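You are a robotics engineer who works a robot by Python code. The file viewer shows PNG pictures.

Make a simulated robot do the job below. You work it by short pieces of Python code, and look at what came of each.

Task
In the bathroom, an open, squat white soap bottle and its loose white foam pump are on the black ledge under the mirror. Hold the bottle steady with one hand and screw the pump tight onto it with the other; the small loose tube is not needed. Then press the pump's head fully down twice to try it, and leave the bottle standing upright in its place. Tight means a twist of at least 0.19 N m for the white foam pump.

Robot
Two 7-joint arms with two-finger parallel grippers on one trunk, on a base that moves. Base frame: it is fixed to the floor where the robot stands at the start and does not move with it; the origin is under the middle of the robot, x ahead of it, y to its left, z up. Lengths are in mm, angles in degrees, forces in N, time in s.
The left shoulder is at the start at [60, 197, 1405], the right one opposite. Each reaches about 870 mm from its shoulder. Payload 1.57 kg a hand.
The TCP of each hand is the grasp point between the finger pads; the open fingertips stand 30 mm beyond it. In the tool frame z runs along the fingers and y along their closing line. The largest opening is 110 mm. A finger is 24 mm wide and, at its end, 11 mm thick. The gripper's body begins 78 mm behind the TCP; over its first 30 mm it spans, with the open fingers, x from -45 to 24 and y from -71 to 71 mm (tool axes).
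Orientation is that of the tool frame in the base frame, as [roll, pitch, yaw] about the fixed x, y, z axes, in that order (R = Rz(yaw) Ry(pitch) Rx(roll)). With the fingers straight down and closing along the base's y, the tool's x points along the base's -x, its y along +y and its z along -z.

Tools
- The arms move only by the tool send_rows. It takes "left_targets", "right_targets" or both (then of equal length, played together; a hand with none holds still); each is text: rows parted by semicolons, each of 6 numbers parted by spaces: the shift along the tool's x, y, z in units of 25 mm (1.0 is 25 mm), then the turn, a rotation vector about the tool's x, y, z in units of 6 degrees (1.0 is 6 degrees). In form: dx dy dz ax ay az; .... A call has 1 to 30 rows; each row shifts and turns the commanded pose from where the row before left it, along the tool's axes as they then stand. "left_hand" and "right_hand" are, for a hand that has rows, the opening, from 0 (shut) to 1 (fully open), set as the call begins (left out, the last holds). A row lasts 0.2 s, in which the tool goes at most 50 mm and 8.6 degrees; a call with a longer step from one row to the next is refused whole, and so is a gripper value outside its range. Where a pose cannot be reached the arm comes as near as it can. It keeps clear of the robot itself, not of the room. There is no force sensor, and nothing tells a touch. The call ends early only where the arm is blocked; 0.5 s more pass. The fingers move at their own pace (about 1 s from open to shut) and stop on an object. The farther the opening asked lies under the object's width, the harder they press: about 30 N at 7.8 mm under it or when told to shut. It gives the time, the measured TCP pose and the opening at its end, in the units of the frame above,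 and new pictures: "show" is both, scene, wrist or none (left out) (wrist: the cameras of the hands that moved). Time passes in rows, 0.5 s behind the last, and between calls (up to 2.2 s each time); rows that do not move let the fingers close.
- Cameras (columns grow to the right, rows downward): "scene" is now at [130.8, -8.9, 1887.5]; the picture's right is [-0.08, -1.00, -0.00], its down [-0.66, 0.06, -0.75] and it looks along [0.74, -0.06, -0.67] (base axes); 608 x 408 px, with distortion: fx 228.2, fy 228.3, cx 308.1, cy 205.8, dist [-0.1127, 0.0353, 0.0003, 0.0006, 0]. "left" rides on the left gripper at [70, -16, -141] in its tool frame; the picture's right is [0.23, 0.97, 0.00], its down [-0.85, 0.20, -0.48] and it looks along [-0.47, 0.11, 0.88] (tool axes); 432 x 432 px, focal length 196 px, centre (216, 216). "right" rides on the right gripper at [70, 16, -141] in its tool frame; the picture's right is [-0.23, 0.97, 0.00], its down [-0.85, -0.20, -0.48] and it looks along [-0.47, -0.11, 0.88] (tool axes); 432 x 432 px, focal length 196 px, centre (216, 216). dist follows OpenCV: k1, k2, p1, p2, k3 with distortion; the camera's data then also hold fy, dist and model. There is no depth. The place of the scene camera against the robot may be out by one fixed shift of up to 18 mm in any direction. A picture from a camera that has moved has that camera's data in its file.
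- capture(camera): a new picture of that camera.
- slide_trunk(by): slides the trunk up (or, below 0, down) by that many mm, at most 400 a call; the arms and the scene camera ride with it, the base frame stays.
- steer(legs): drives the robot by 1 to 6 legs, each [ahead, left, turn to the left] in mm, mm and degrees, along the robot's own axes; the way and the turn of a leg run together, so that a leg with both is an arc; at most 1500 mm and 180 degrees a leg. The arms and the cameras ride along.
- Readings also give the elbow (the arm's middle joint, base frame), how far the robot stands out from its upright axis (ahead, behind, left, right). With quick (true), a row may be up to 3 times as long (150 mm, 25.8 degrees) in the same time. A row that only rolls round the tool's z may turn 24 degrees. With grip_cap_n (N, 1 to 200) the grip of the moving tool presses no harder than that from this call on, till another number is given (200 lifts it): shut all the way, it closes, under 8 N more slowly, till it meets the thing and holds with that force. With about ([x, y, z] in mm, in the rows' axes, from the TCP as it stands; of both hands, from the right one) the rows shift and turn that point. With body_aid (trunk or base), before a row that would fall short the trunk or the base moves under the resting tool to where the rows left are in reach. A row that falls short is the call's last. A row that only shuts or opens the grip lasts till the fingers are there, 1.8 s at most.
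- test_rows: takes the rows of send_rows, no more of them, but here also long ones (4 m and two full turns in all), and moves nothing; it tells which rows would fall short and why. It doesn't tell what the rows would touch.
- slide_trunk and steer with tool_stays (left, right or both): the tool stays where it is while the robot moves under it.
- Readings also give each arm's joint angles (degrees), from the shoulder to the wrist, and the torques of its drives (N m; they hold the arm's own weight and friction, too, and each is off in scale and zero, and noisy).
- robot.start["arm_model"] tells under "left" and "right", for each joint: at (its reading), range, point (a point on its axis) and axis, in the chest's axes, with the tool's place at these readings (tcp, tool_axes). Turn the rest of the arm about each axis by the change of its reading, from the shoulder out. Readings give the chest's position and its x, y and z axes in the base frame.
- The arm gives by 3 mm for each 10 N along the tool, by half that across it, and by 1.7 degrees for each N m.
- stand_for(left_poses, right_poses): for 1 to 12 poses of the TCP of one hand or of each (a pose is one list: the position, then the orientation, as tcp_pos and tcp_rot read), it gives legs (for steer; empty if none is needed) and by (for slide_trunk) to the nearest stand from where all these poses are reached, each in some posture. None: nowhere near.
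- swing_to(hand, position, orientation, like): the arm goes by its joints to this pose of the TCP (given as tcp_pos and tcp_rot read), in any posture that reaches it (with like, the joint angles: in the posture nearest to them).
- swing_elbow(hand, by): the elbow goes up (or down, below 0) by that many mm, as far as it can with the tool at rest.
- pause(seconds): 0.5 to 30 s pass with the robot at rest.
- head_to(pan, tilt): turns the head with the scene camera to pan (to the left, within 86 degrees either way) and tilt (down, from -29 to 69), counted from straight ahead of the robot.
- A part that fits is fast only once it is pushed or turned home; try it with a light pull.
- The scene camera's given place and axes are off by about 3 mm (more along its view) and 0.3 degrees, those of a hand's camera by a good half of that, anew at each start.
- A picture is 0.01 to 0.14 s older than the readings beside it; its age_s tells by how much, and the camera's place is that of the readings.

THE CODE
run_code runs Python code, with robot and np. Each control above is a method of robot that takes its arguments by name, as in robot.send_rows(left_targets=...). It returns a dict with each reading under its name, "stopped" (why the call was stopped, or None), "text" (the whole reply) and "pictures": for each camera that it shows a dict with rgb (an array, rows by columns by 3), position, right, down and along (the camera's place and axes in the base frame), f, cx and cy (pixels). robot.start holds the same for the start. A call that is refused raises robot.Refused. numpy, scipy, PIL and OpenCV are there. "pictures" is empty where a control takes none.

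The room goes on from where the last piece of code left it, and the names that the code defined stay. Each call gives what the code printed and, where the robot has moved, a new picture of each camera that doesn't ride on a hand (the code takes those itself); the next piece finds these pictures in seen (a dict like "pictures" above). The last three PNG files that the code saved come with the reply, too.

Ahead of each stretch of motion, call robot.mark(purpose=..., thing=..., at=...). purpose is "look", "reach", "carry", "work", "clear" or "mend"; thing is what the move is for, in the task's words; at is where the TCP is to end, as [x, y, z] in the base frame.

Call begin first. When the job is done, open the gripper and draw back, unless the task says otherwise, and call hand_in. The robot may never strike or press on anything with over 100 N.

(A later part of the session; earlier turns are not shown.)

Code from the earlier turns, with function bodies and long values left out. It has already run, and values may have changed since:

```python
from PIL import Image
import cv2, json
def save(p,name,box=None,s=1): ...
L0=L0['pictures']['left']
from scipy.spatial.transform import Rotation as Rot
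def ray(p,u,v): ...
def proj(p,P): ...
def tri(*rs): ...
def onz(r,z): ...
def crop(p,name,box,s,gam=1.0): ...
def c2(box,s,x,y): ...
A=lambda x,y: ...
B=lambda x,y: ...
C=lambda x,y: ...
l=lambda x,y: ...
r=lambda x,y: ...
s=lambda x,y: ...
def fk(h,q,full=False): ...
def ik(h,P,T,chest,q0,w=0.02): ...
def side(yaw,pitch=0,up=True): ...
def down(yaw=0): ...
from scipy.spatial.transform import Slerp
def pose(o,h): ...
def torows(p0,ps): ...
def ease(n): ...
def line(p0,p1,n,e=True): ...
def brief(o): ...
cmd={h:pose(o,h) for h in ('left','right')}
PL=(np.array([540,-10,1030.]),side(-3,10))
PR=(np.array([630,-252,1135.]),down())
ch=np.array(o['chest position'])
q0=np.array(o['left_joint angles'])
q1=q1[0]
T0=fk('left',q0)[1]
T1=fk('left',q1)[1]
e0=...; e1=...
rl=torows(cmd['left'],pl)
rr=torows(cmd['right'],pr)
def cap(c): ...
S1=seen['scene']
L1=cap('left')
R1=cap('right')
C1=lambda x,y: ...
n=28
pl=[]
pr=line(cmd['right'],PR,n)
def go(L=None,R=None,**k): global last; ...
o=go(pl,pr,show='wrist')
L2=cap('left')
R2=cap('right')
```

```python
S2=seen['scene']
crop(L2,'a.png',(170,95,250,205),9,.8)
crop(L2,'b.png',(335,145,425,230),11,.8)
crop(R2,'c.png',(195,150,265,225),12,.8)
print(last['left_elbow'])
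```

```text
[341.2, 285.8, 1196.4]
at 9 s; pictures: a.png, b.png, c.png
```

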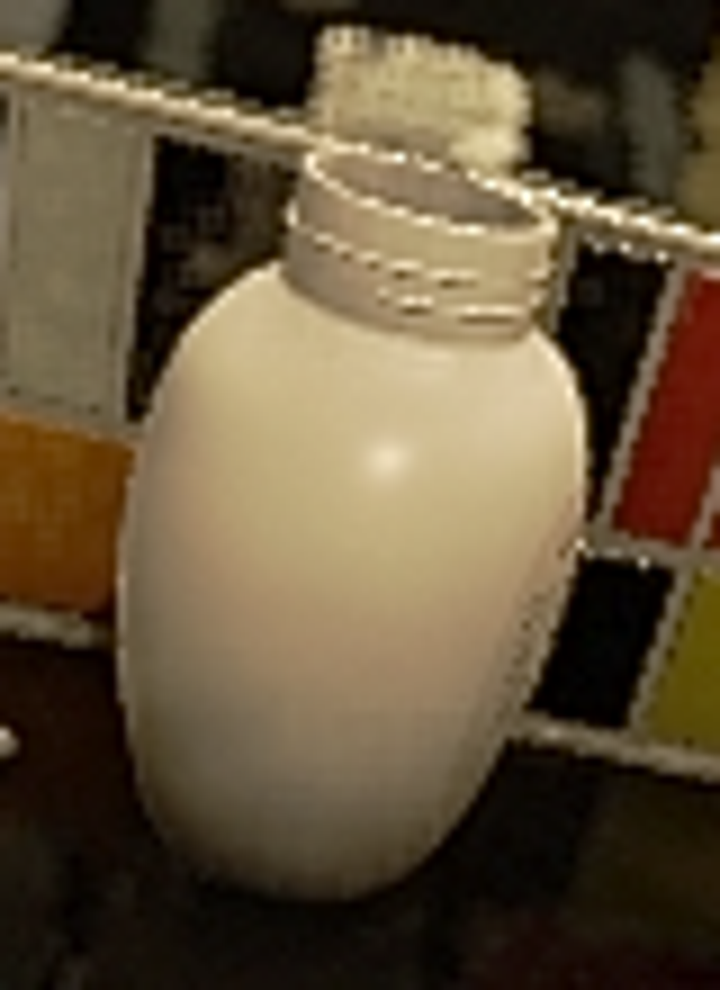

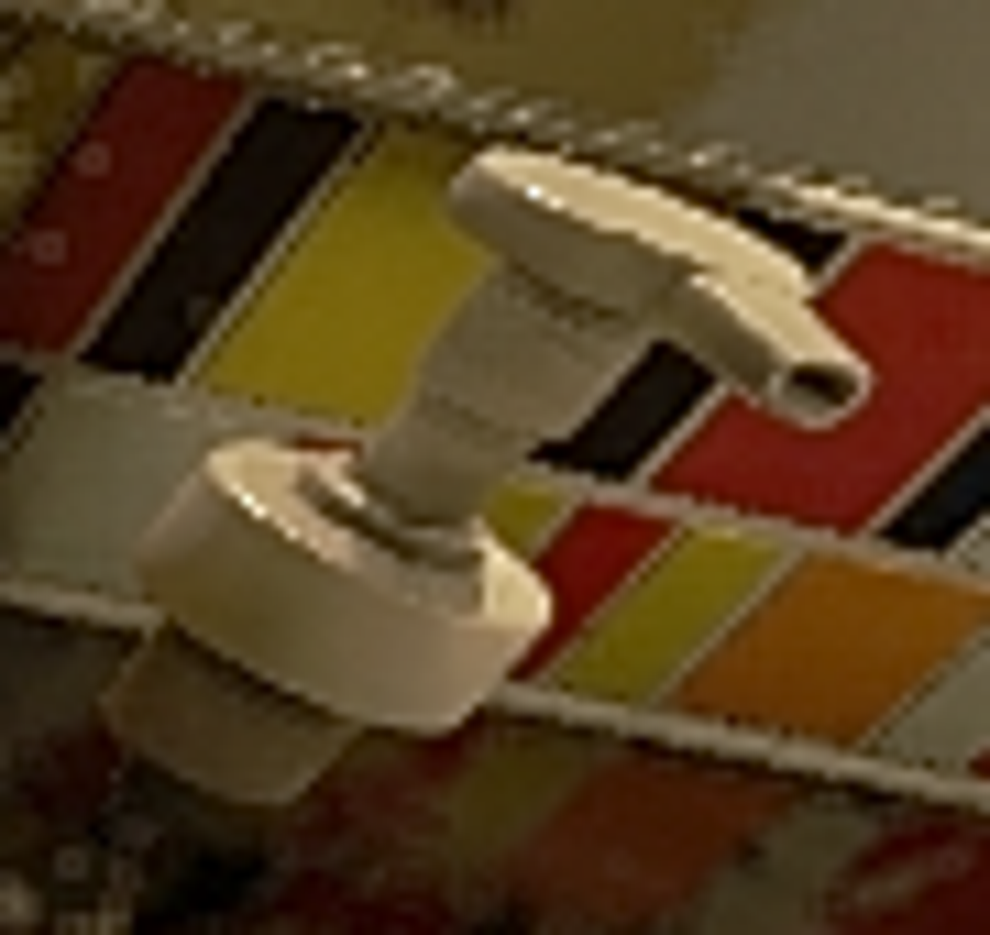

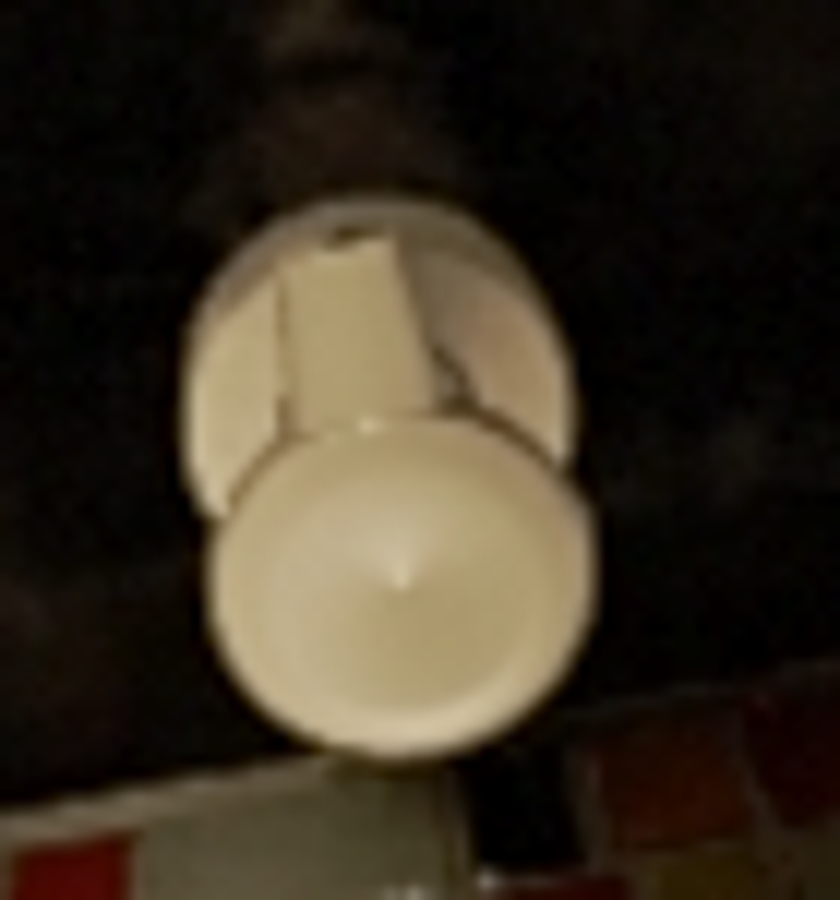

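```python
from PIL import ImageDraw
La=lambda x,y:ray(L2,*c2((170,95),9,x,y));Lb=lambda x,y:ray(L2,*c2((335,145),11,x,y));Rc=lambda x,y:ray(R2,*c2((195,150),12,x,y))
print('neck',tri(La(430,192),B(290,635)),tri(La(430,192),C1(282,265)))
print('head',tri(Lb(640,222),Rc(402,585),A(135,520)),tri(Lb(640,222),Rc(402,585)))
print('nozzle',tri(Lb(822,385),Rc(345,237),A(115,293)))
l2=lambda x,y:ray(L2,x/2-.5,y/2-.5); r2=lambda x,y:ray(R2,x/2-.5,y/2-.5)
print('tube',tri(l2(342,355),B(630,478)))
print('tile',tri(Lb(85,360),A(545,755)))
def plane_view(p,c,name,w=60,z0=950,z1=1090,s=7,gam=.7,nrm=None):
    # picture mapped on the upright plane through c that faces the camera
    c=np.array([c[0],c[1],0.]);n=c-np.array(p['position']);n[2]=0
    if nrm is not None: n=np.array(nrm,float)
    n/=np.linalg.norm(n);rt=np.cross(n,[0,0,1])
    us=np.arange(-w*s,w*s)/s;zs=z1-np.arange((z1-z0)*s)/s
    U,Z=np.meshgrid(us,zs);P=c+U[...,None]*rt+Z[...,None]*np.array([0,0,1.])
    uv=proj(p,P.reshape(-1,3)).reshape(*U.shape,2).astype(np.float32)
    a=cv2.remap(np.asarray(p['rgb']).astype(np.uint8),uv[...,0],uv[...,1],cv2.INTER_CUBIC)
    im=Image.fromarray(((a/255.)**gam*255).astype(np.uint8));d=ImageDraw.Draw(im)
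    for z in range(int(np.ceil(z0/10)*10),int(z1),10):
        y=(z1-z)*s;d.text((2,y-10),str(z),fill=(0,255,255))
        for u in range(-w,w,10): x=(u+w)*s;d.line([x-3,y,x+3,y],fill=(0,255,255));d.line([x,y-3,x,y+3],fill=(0,255,255))
    d.line([w*s,0,w*s,im.height],fill=(255,0,255))
    if name: im.save(name)
    return im
nk=tri(La(430,192),B(290,635))[0];hd=tri(Lb(640,222),Rc(402,585),A(135,520))[0]
plane_view(L2,nk,'a.png');plane_view(L2,hd,'b.png')
```

```text
neck (array([ 6.6670e+02, -7.0000e-01,  1.0728e+03]), [0.9, 0.9]) (array([ 662.1,   -7. , 1073.6]), [5.7, 5.7])
head (array([ 652.2, -239.9, 1068.8]), [2.2, 1.3, 1.2]) (array([ 653. , -239.9, 1068.8]), [1.7, 1.7])
nozzle (array([ 618.6, -238.3, 1064.6]), [2.2, 1.1, 1.9])
tube (array([675.4,  45.7, 976.8]), [0.9, 0.9])
tile (array([ 716.3, -233.4, 1016.8]), [2.3, 2.3])
at 9 s; pictures: a.png, b.png
```

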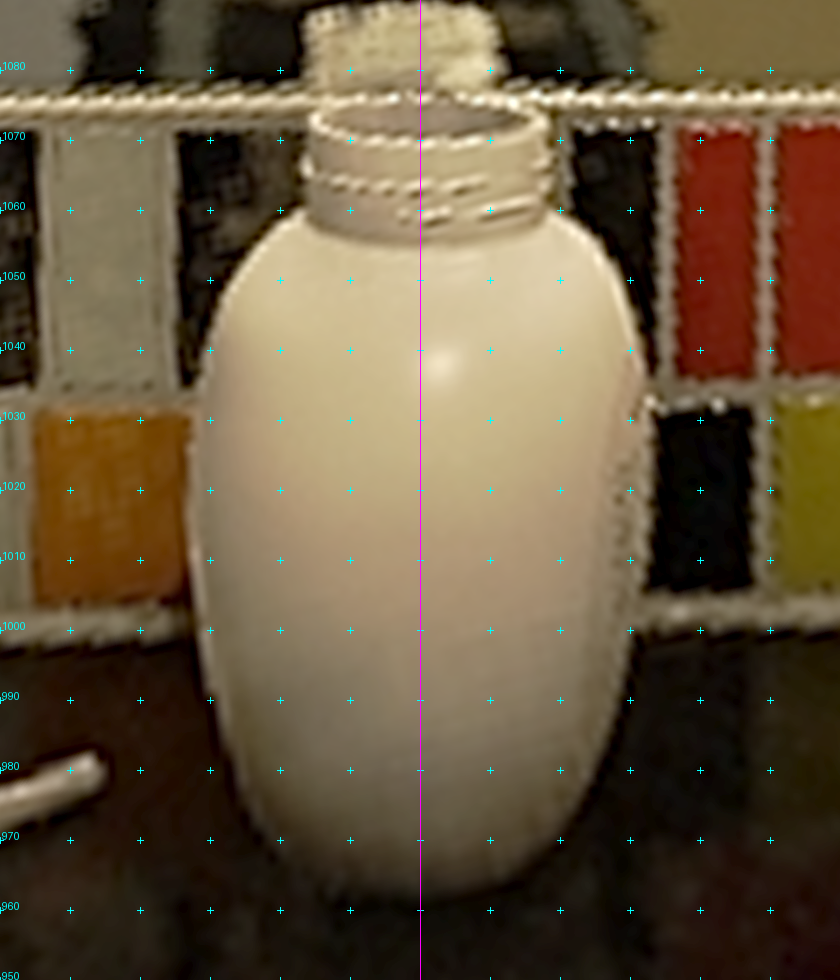

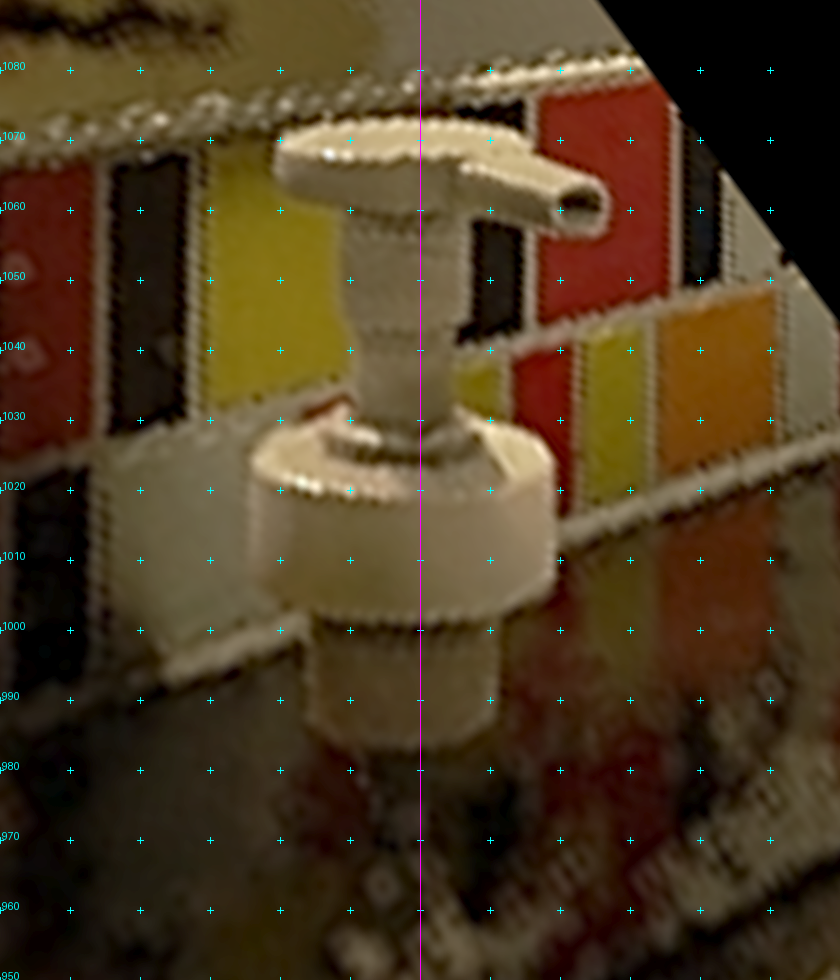

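```python
def line3(p,a,b,p2,c,d):
    o1,d1=ray(p,*a);_,d2=ray(p,*b);n1=np.cross(d1,d2)
    o2,d3=ray(p2,*c);_,d4=ray(p2,*d);n2=np.cross(d3,d4)
    out=[]
    for y in (-240,0):
        out.append(np.linalg.solve(np.array([n1,n2,[0,1,0]]),[n1@o1,n2@o2,y]).round(1))
    return out
h_=lambda x,y:(x/2-.5,y/2-.5)
print('top trim',line3(L2,h_(10,119),h_(850,327),R2,h_(5,572),h_(850,420)))
print('bottom trim',line3(L2,h_(10,257),h_(850,428),R2,h_(160,481),h_(715,377)))
print('front',line3(L2,h_(5,379),h_(850,521),R2,h_(100,362),h_(850,185)))
print('mirror neck',tri(l2(434,203),C1(275,60)), 'mirror head',tri(l2(676,266),C1(810,20)))
plane_view(L2,hd,'a.png',w=40,z0=955,z1=1035,s=10,gam=.4)
plane_view(L0,hd,'b.png',w=40,z0=945,z1=1085,s=7,gam=.45)
crop(L2,'c.png',(290,0,432,150),6,.7)
```

```text
top trim [array([ 716.5, -240. , 1069.1]), array([ 719.7,    0. , 1067.7])]
bottom trim [array([ 714.3, -240. ,  982.3]), array([721. ,   0. , 978.8])]
front [array([ 602.2, -240. ,  960.5]), array([604.7,   0. , 959.7])]
mirror neck (array([ 767.2,   -8.4, 1073.3]), [6.5, 6.5]) mirror head (array([ 781. , -236.2, 1068.7]), [8.5, 8.5])
at 9 s; pictures: a.png, b.png, c.png
```

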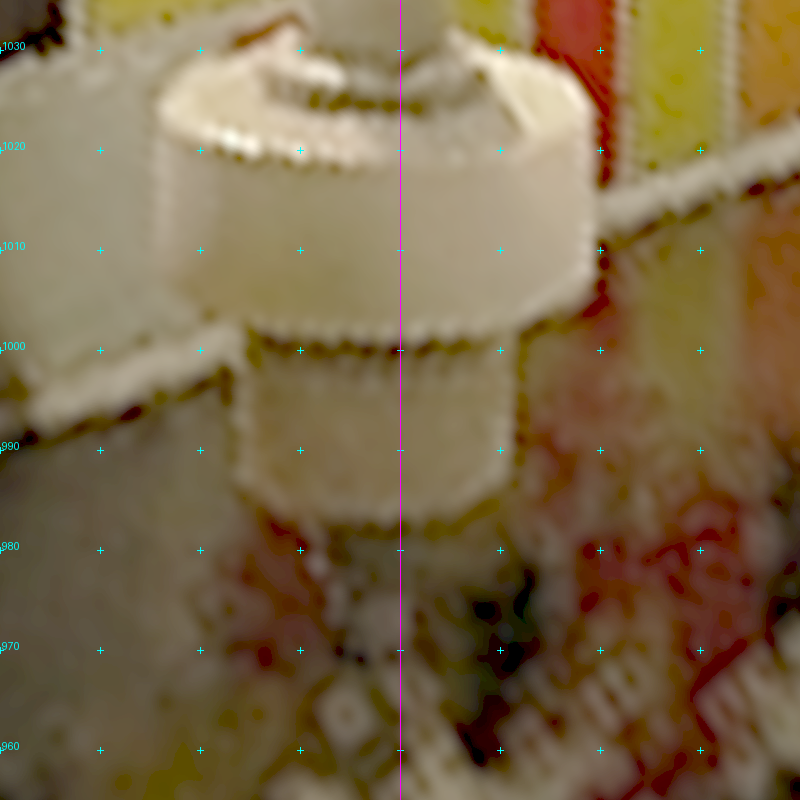

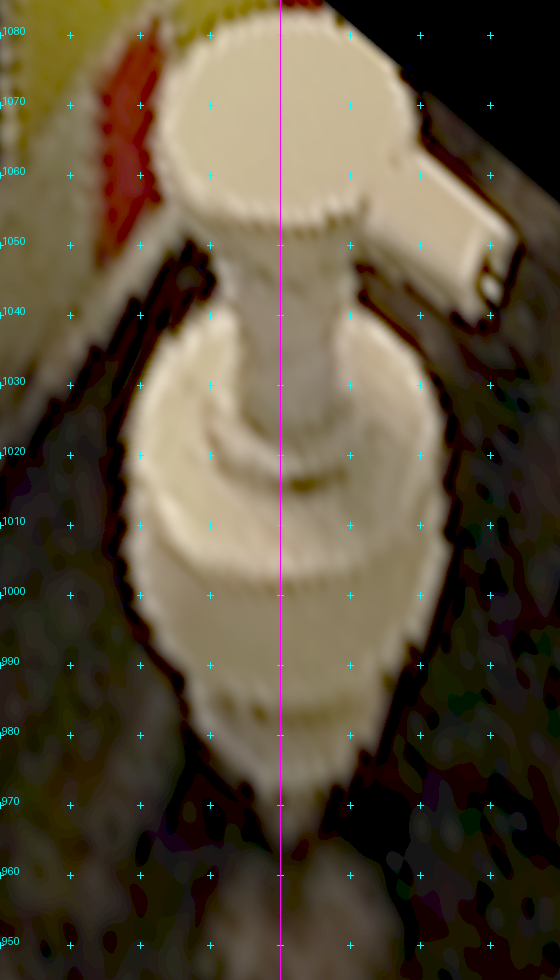

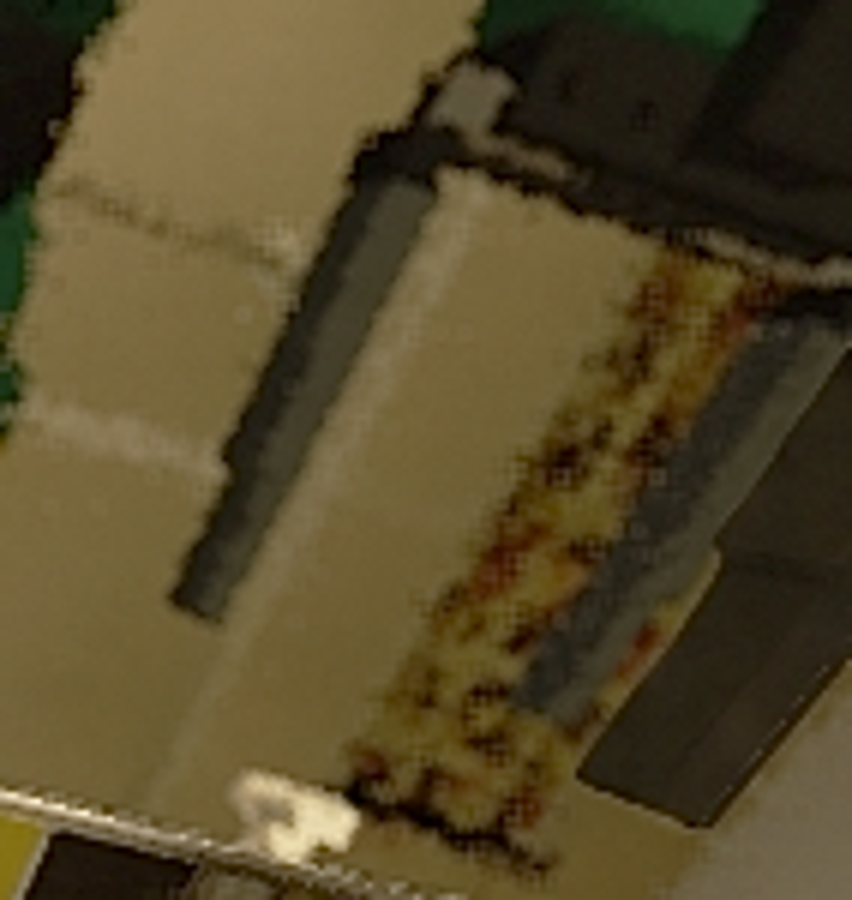

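```python
print(onz(Rc(402,585),1068),onz(Rc(378,420),1024))
G=np.array([651.0,-240.0,1038.0])
robot.mark(purpose='reach',thing='white foam pump',at=G.tolist())
P0=cmd['right'][0];n=9;pr=[]
for t in ease(n):
    k=1-(1-min(1,t/0.55))**2
    pr.append((P0+(G-P0)*np.array([k,k,t]),down()))
o=go(None,pr,right_hand=0.7);brief(o)
L3=cap('left');R3=cap('right')
crop(R3,'a.png',(130,150,330,290),5,.7);plane_view(L3,hd,'b.png',w=65,z0=960,z1=1095,s=7,gam=.6)
```

```text
[ 651.9 -241.  1068. ] [ 650.7 -241.  1024. ]
t 11.0 stopped None chest [3.4, -0.6, 1293.7]
  left [539.2, -8.5, 1030.7] [-179.2, -80.1, -3.8] open 110.1 q [23.2, 104.7, 56.8, 118.8, -17.0, -98.3, 111.9] tq [0.33, -11.84, 6.95, 2.33, -1.22, -0.57, 0.03]
  right [652.0, -240.2, 1038.7] [-179.6, -0.3, -179.9] open 76.9 q [-0.1, 65.6, -9.5, 51.3, 9.2, 63.7, -7.9] tq [-1.16, -20.43, -1.3, -6.6, 0.0, -0.16, -0.01]
at 11 s; pictures: scene, a.png, b.png
```

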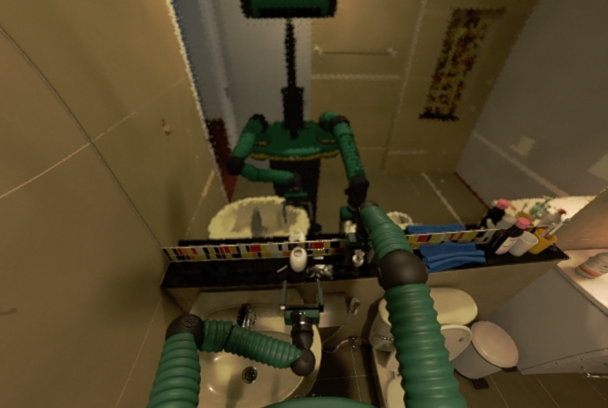

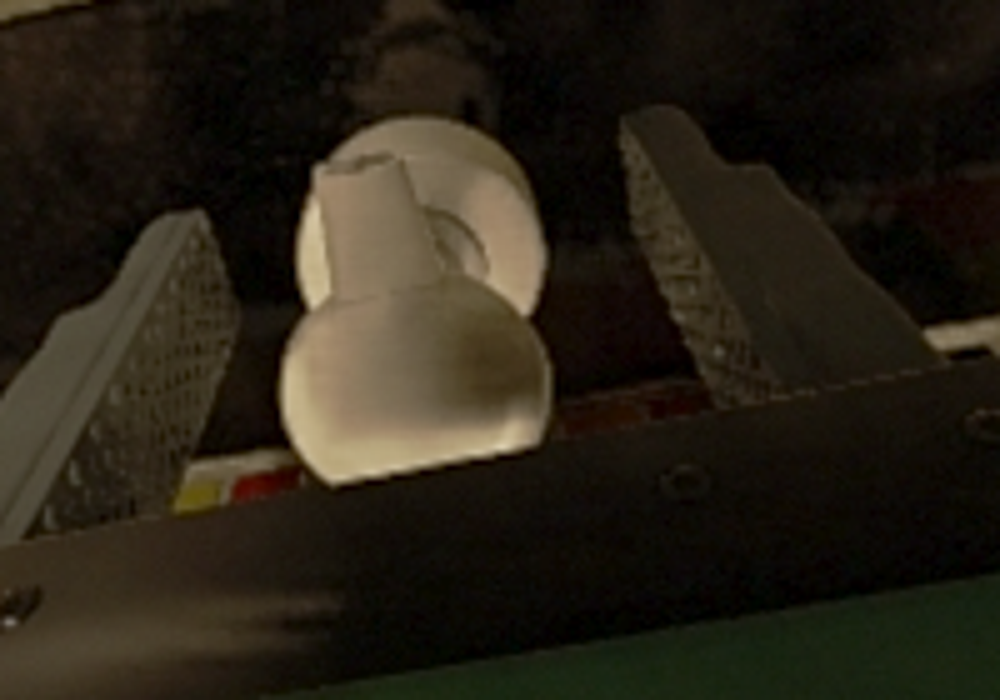

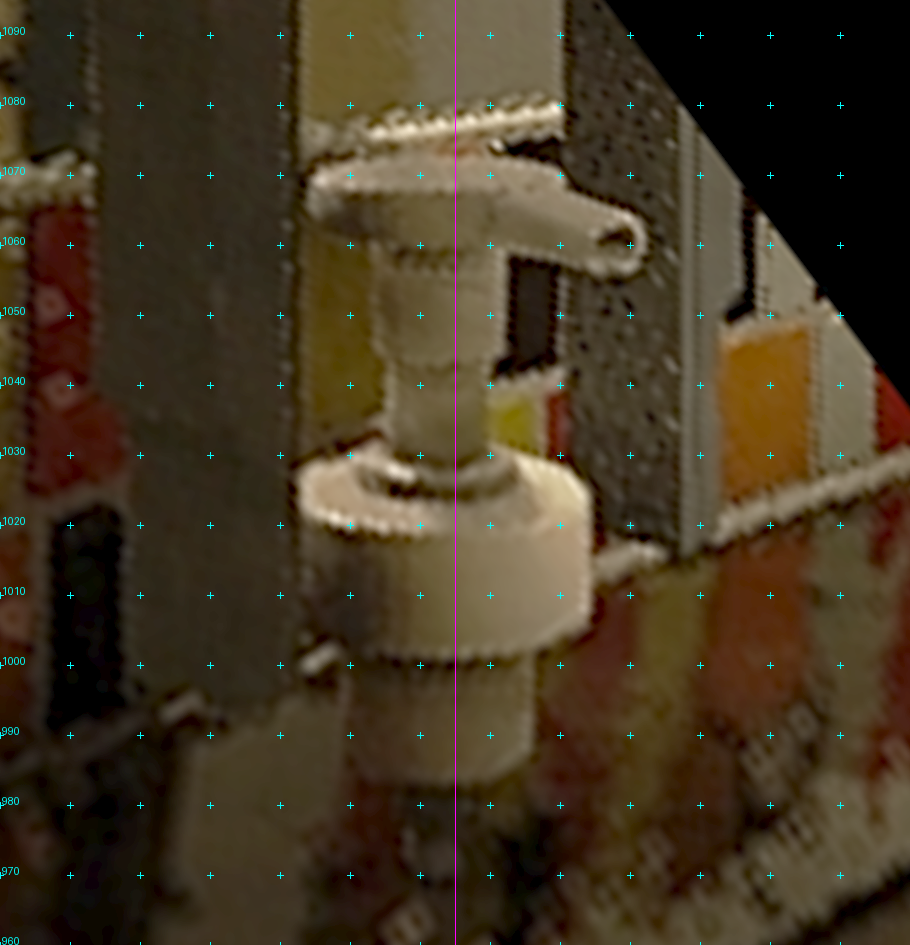

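```python
def circ(c,r,T=np.eye(3),n=72):
    a=np.linspace(0,2*np.pi,n);return np.array(c)+(np.c_[r*np.cos(a),r*np.sin(a),0*a])@T.T
def overlay(p,curves,name,box,s,gam=.7):
    a=((np.asarray(p['rgb'])/255.)**gam*255).astype(np.uint8)
    im=Image.fromarray(a).crop(box);im=im.resize((im.width*s,im.height*s),Image.BICUBIC);d=ImageDraw.Draw(im)
    for cv,col in curves:
        uv=(proj(p,cv)+.5-np.array(box[:2]))*s
        d.line([tuple(x) for x in uv],fill=col,width=1)
    im.save(name)
def fingers(o,h):
    P,T=pose(o,h);w=o[h+'_opening']/2
    return [(P+np.array([[12,s*w,-40],[12,s*w,30],[-12,s*w,30],[-12,s*w,-40]])@T.T,'red') for s in (-1,1)]
cx,cy=651.5,-240.7
cv=[(circ([cx,cy,1024],21.3),'cyan'),(circ([cx,cy,1007],21.3),'cyan'),(circ([cx,cy,1068],18),'lime')]+fingers(o,'right')
overlay(R3,cv,'a.png',(150,160,300,260),7,.55)
overlay(L3,cv,'b.png',(325,135,432,230),9,.6)
```

```text
at 11 s; pictures: a.png, b.png
```

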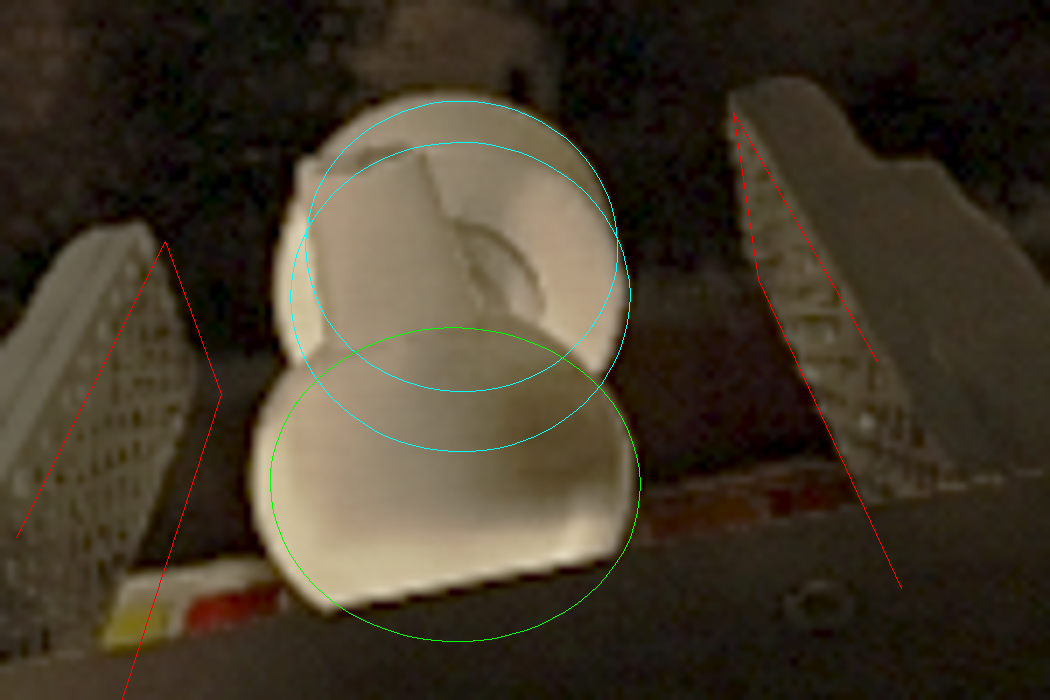

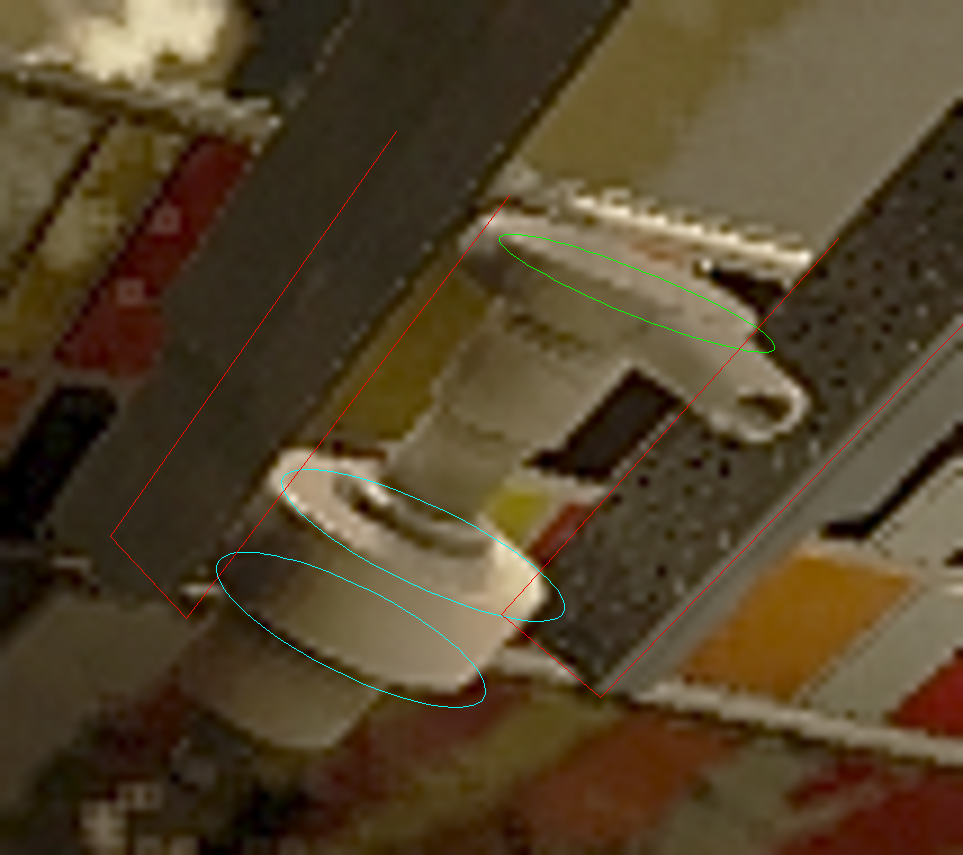

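```python
GL=np.array([665.0,-2.5,1017.0])
robot.mark(purpose='reach',thing='soap bottle',at=GL.tolist())
P0=cmd['left'][0];n=9;pl=[]
for t in ease(n):
    k=1-(1-min(1,t/0.6))**2
    pl.append((P0+(GL-P0)*np.array([t,k,k]),side(-3,10)))
o=go(pl,[cmd['right']]*n,right_hand=0.0,left_hand=1.0,grip_cap_n=10);brief(o)
L4=cap('left');R4=cap('right')
bx,by=666.7,-1.5
cv=[(circ([bx,by,1072.5],17),'cyan'),(circ([bx,by,1018],33),'lime')]+fingers(o,'left')
overlay(L4,cv,'a.png',(100,70,340,270),4,.7)
cv=[(circ([cx,cy,1024],21.3),'cyan'),(circ([cx,cy,1007],21.3),'cyan'),(circ([cx,cy,1068],18),'lime')]+fingers(o,'right')
overlay(R4,cv,'b.png',(150,160,300,260),7,.55)
```

```text
t 13.6 stopped None chest [3.4, -0.5, 1293.7]
  left [664.3, -0.7, 1018.9] [-179.2, -80.1, -3.8] open 110.1 q [21.2, 102.9, 61.4, 95.8, -13.4, -76.0, 114.7] tq [0.68, -14.64, 7.73, 1.21, -1.14, -0.54, 0.03]
  right [651.5, -239.7, 1039.1] [-179.7, -0.1, -180.0] open 43.6 q [-0.1, 65.2, -9.4, 52.1, 9.2, 63.2, -8.0] tq [-0.25, -19.8, -1.4, -6.62, -0.07, -0.08, 0.07]
at 14 s; pictures: scene, a.png, b.png
```

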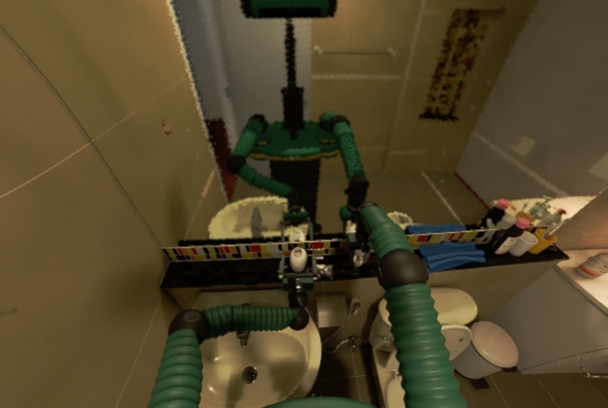

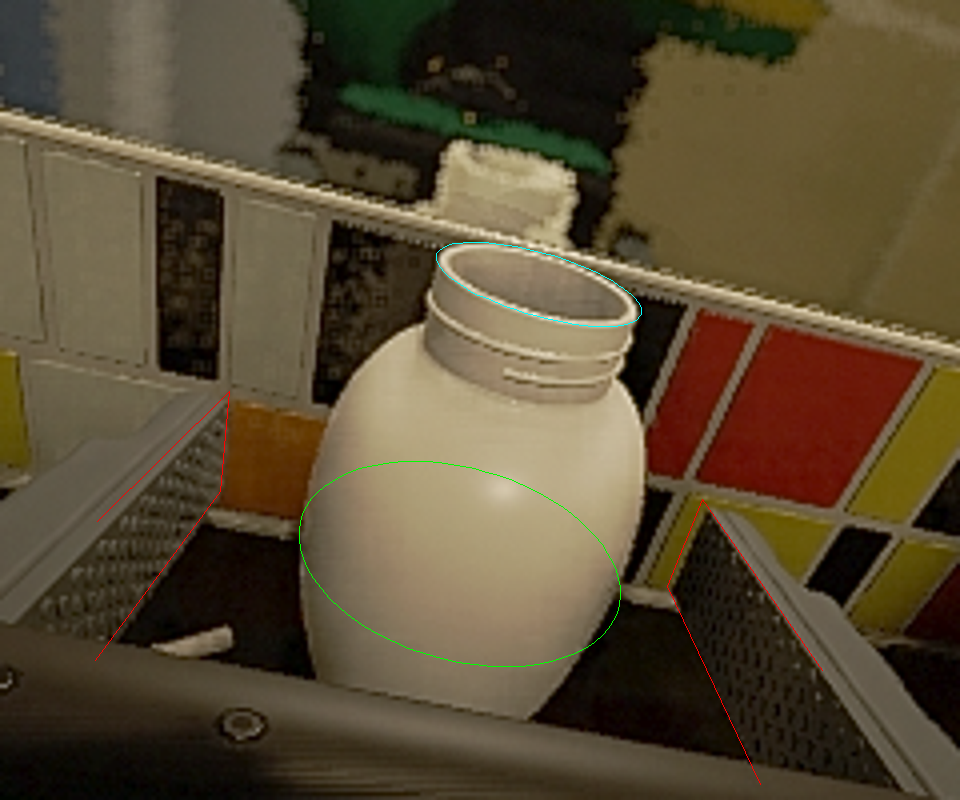

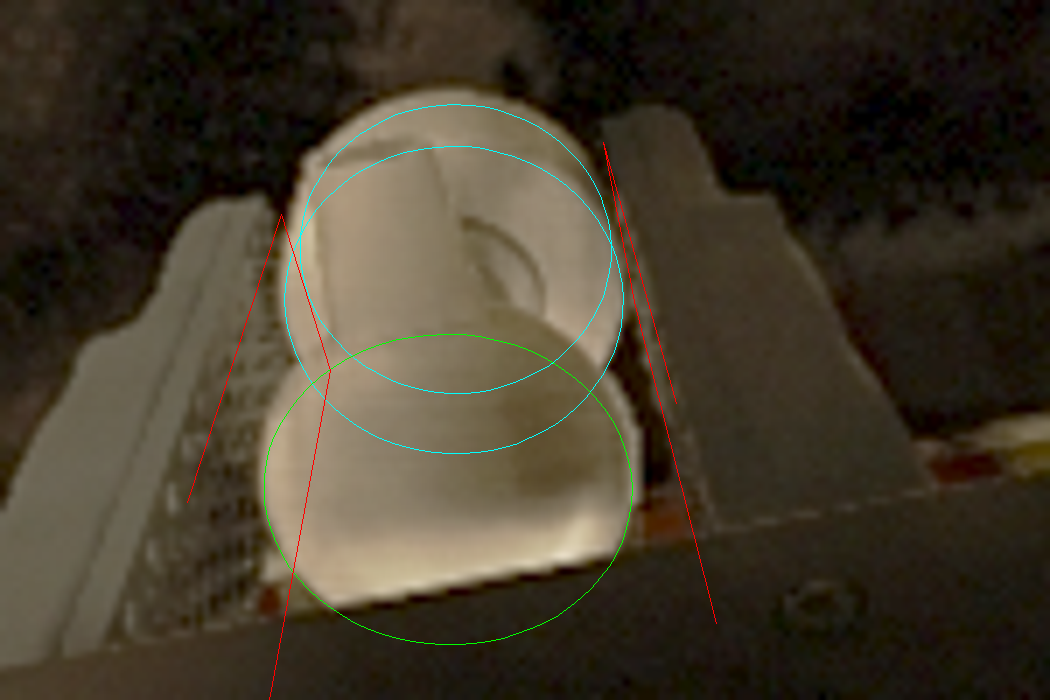

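```python
o=go([cmd['left']],None,left_hand=0.0,grip_cap_n=25);brief(o)
HOME=(cmd['left'][0].copy(),cmd['left'][1].copy());home_meas=pose(o,'left')
L5=cap('left')
cv=[(circ([bx,by,1072.5],17),'cyan'),(circ([bx,by,1018],33),'lime')]+fingers(o,'left')
overlay(L5,cv,'a.png',(100,70,340,270),4,.7)
```

```text
t 15.1 stopped None chest [3.4, -0.4, 1293.7]
  left [664.1, -0.9, 1019.2] [-178.4, -79.8, -4.4] open 67.3 q [21.2, 102.8, 61.5, 96.0, -13.0, -76.0, 114.4] tq [-0.1, -15.07, 8.39, 1.19, -1.3, -0.62, -0.06]
  right [652.0, -240.0, 1038.7] [-179.7, -0.2, -180.0] open 43.5 q [0.0, 65.5, -9.4, 51.5, 9.2, 63.6, -8.0] tq [-0.64, -19.5, -1.46, -6.54, 0.01, -0.12, 0.04]
at 15 s; pictures: scene, a.png
```

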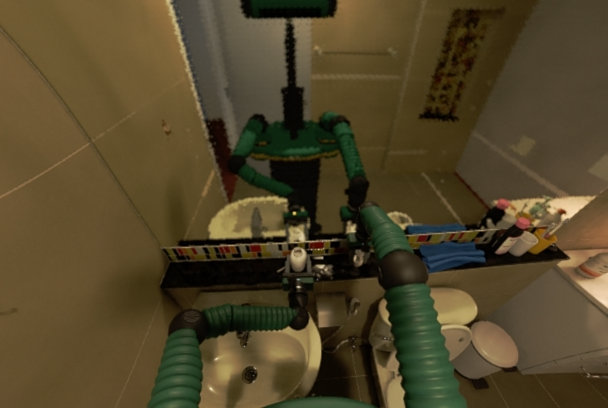

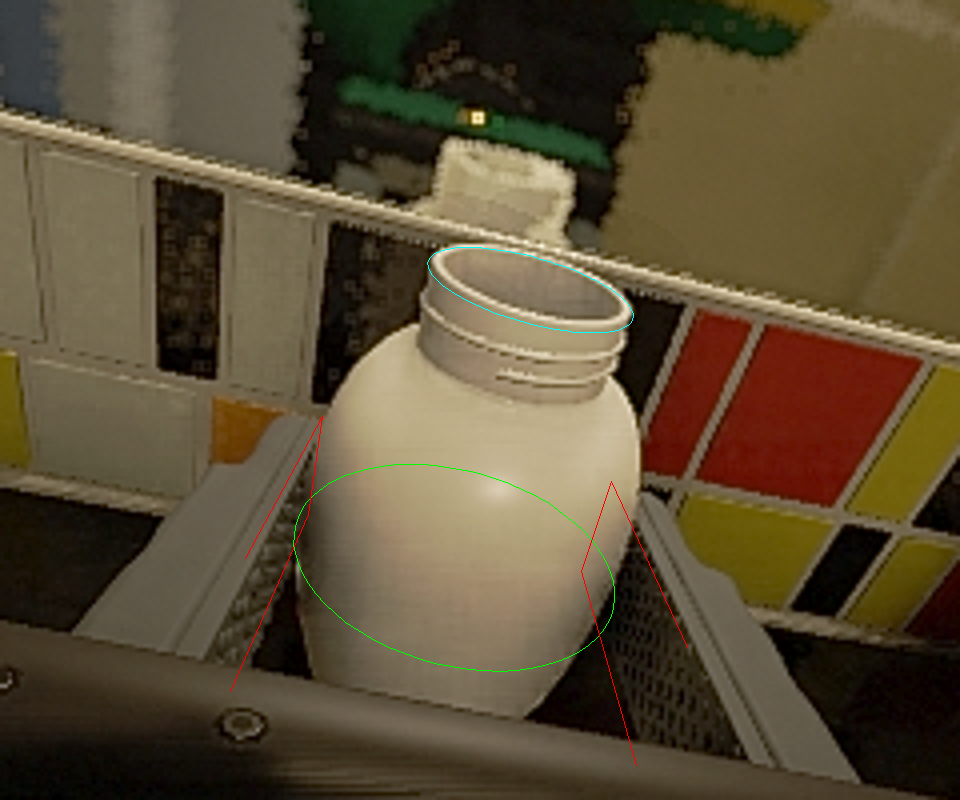

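```python
def ss(t,a,b):
    u=np.clip((t-a)/(b-a),0,1);return u*u*(3-2*u)
WL=np.array([589.0,-26.0,1032.0]);WR=np.array([590.5,-25.0,1168.0])
n=26;pl=[];pr=[];P0=cmd['left'][0];Q0=cmd['right'][0]
yaws=np.r_[np.zeros(4),172*ease(22)*0+172*np.cumsum(np.r_[.5,.85,np.ones(18),.85,.5])/20.7]
for i in range(n):
    t=(i+1)/n
    pl.append((P0+(WL-P0)*np.array([ss(t,.06,.5),ss(t,.06,.5),ss(t,0,.15)]),side(-3,10)))
    pr.append((Q0+(WR-Q0)*np.array([ss(t,.04,.3),ss(t,.2,1),ss(t,0,.5)]),down(yaws[i])))
print(np.diff(yaws).max(),yaws[-1])
print(min((P+T@[70,16,-141])[0] for P,T in pr),max((P+T@[70,16,-141])[0] for P,T in pr))
tr=robot.test_rows(left_targets=torows(cmd['left'],pl),right_targets=torows(cmd['right'],pr));print(tr['text'])
if 'every row is in reach' in tr['text']:
    robot.mark(purpose='carry',thing='white foam pump, over the held soap bottle',at=WR.tolist())
    o=go(pl,pr);brief(o)
    L6=cap('left');R6=cap('right')
    crop(L6,'a.png',(100,0,380,280),3,.7);crop(R6,'b.png',(130,110,330,290),5,.7)
```

```text
8.309178743961368 172.00000000000003
521.1286978876997 657.5919951965489
every row is in reach
t 21.4 stopped None chest [2.8, 1.0, 1295.0]
  left [586.5, -25.3, 1031.9] [-178.9, -79.8, -3.9] open 67.3 q [19.9, 103.2, 60.4, 109.5, -12.8, -90.7, 112.4] tq [0.33, -13.67, 7.97, 1.66, -1.57, -0.64, 0.01]
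  right [590.4, -23.9, 1169.3] [179.9, 0.2, -8.4] open 43.5 q [-4.9, 49.1, 25.8, 62.4, -20.2, 72.7, -143.0] tq [-0.31, -18.3, 1.87, -6.4, 0.05, -0.2, 0.07]
at 21 s; pictures: scene, a.png, b.png
```

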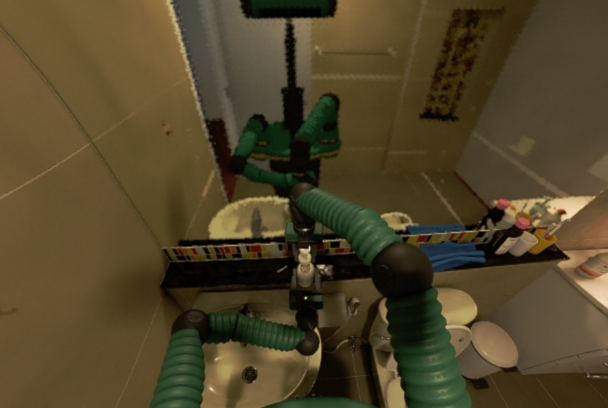

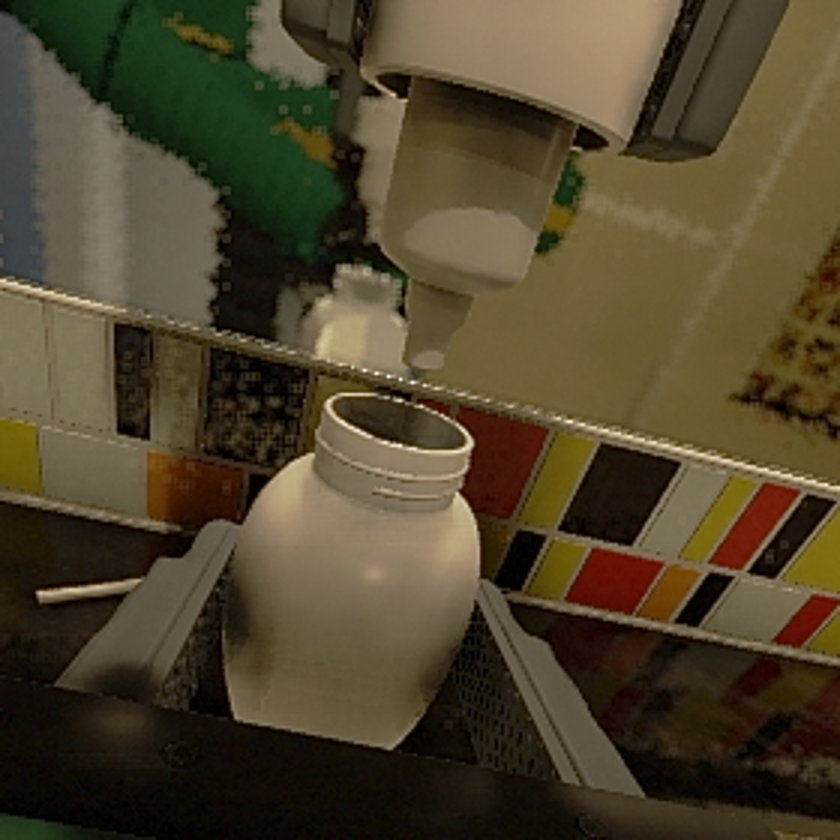

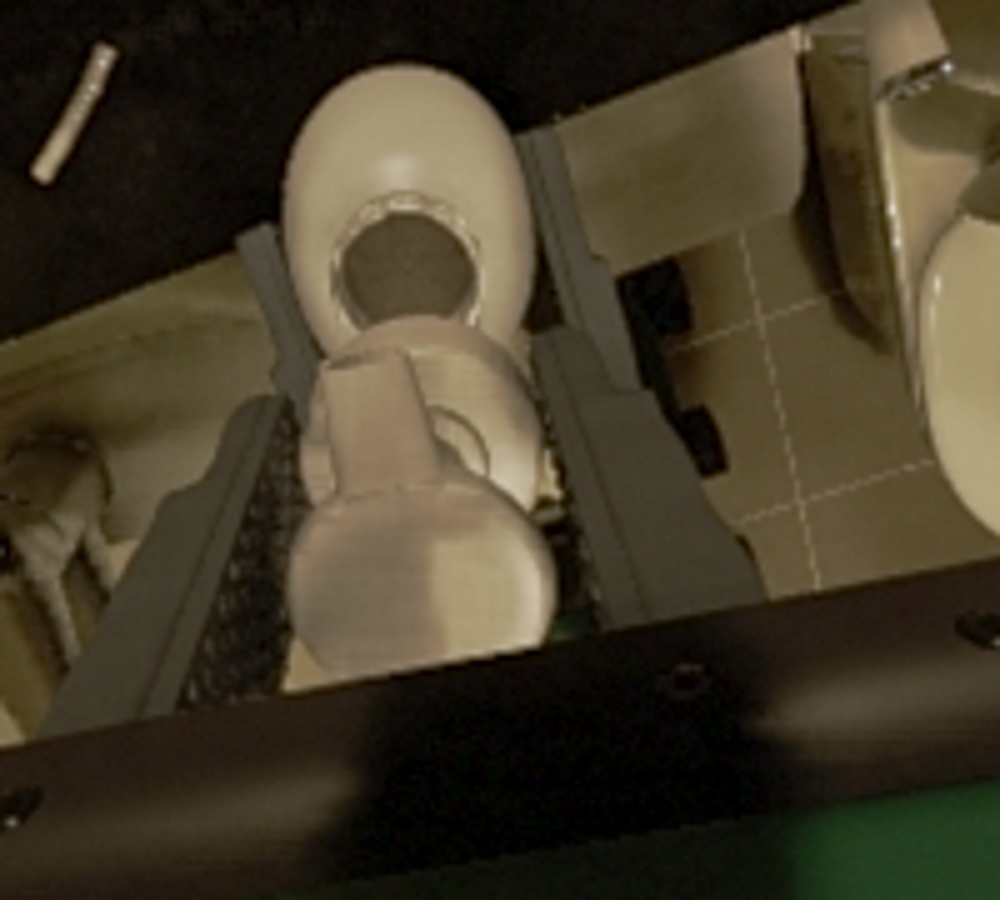

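```python
def rel(Pw,ps): return ps[1].T@(np.array(Pw)-ps[0])
NECK_L=rel([666.7,-1.2,1072.7],home_meas);AX_L=home_meas[1].T@np.array([0,0,1.])
print(NECK_L,AX_L)
pLm=pose(o,'left');pRm=pose(o,'right')
nk=pLm[0]+pLm[1]@NECK_L;print('neck pred',nk,pLm[1]@AX_L)
def pumpc(ps,off=(0,0),zc=31.5):
    P,T=ps;f=lambda z,r:circ(P+T@[off[0],off[1],z],r,T)
    return [(f(zc,21.7),'yellow'),(f(zc+20,13.7),'yellow'),(f(zc+35,3),'yellow'),(f(zc-17,21.7),'yellow'),(f(zc-61,18.3),'yellow')]
cv=[(circ(nk,17),'cyan'),(circ(nk,15),'cyan')]+pumpc(pRm)+fingers(o,'right')
overlay(L6,cv,'a.png',(180,0,340,180),6,.7)
overlay(R6,cv,'b.png',(165,115,265,255),8,.7)
plane_view(L6,nk,'c.png',w=45,z0=1060,z1=1160,s=9,gam=.6)
```

```text
[53.11760411 -0.09305222 -6.90010688] [ 0.98419561 -0.0049445  -0.1770157 ]
neck pred [ 589.10601878  -25.51718139 1085.40010746] [1.11727406e-04 1.54130634e-03 9.99998806e-01]
at 21 s; pictures: a.png, b.png, c.png
```

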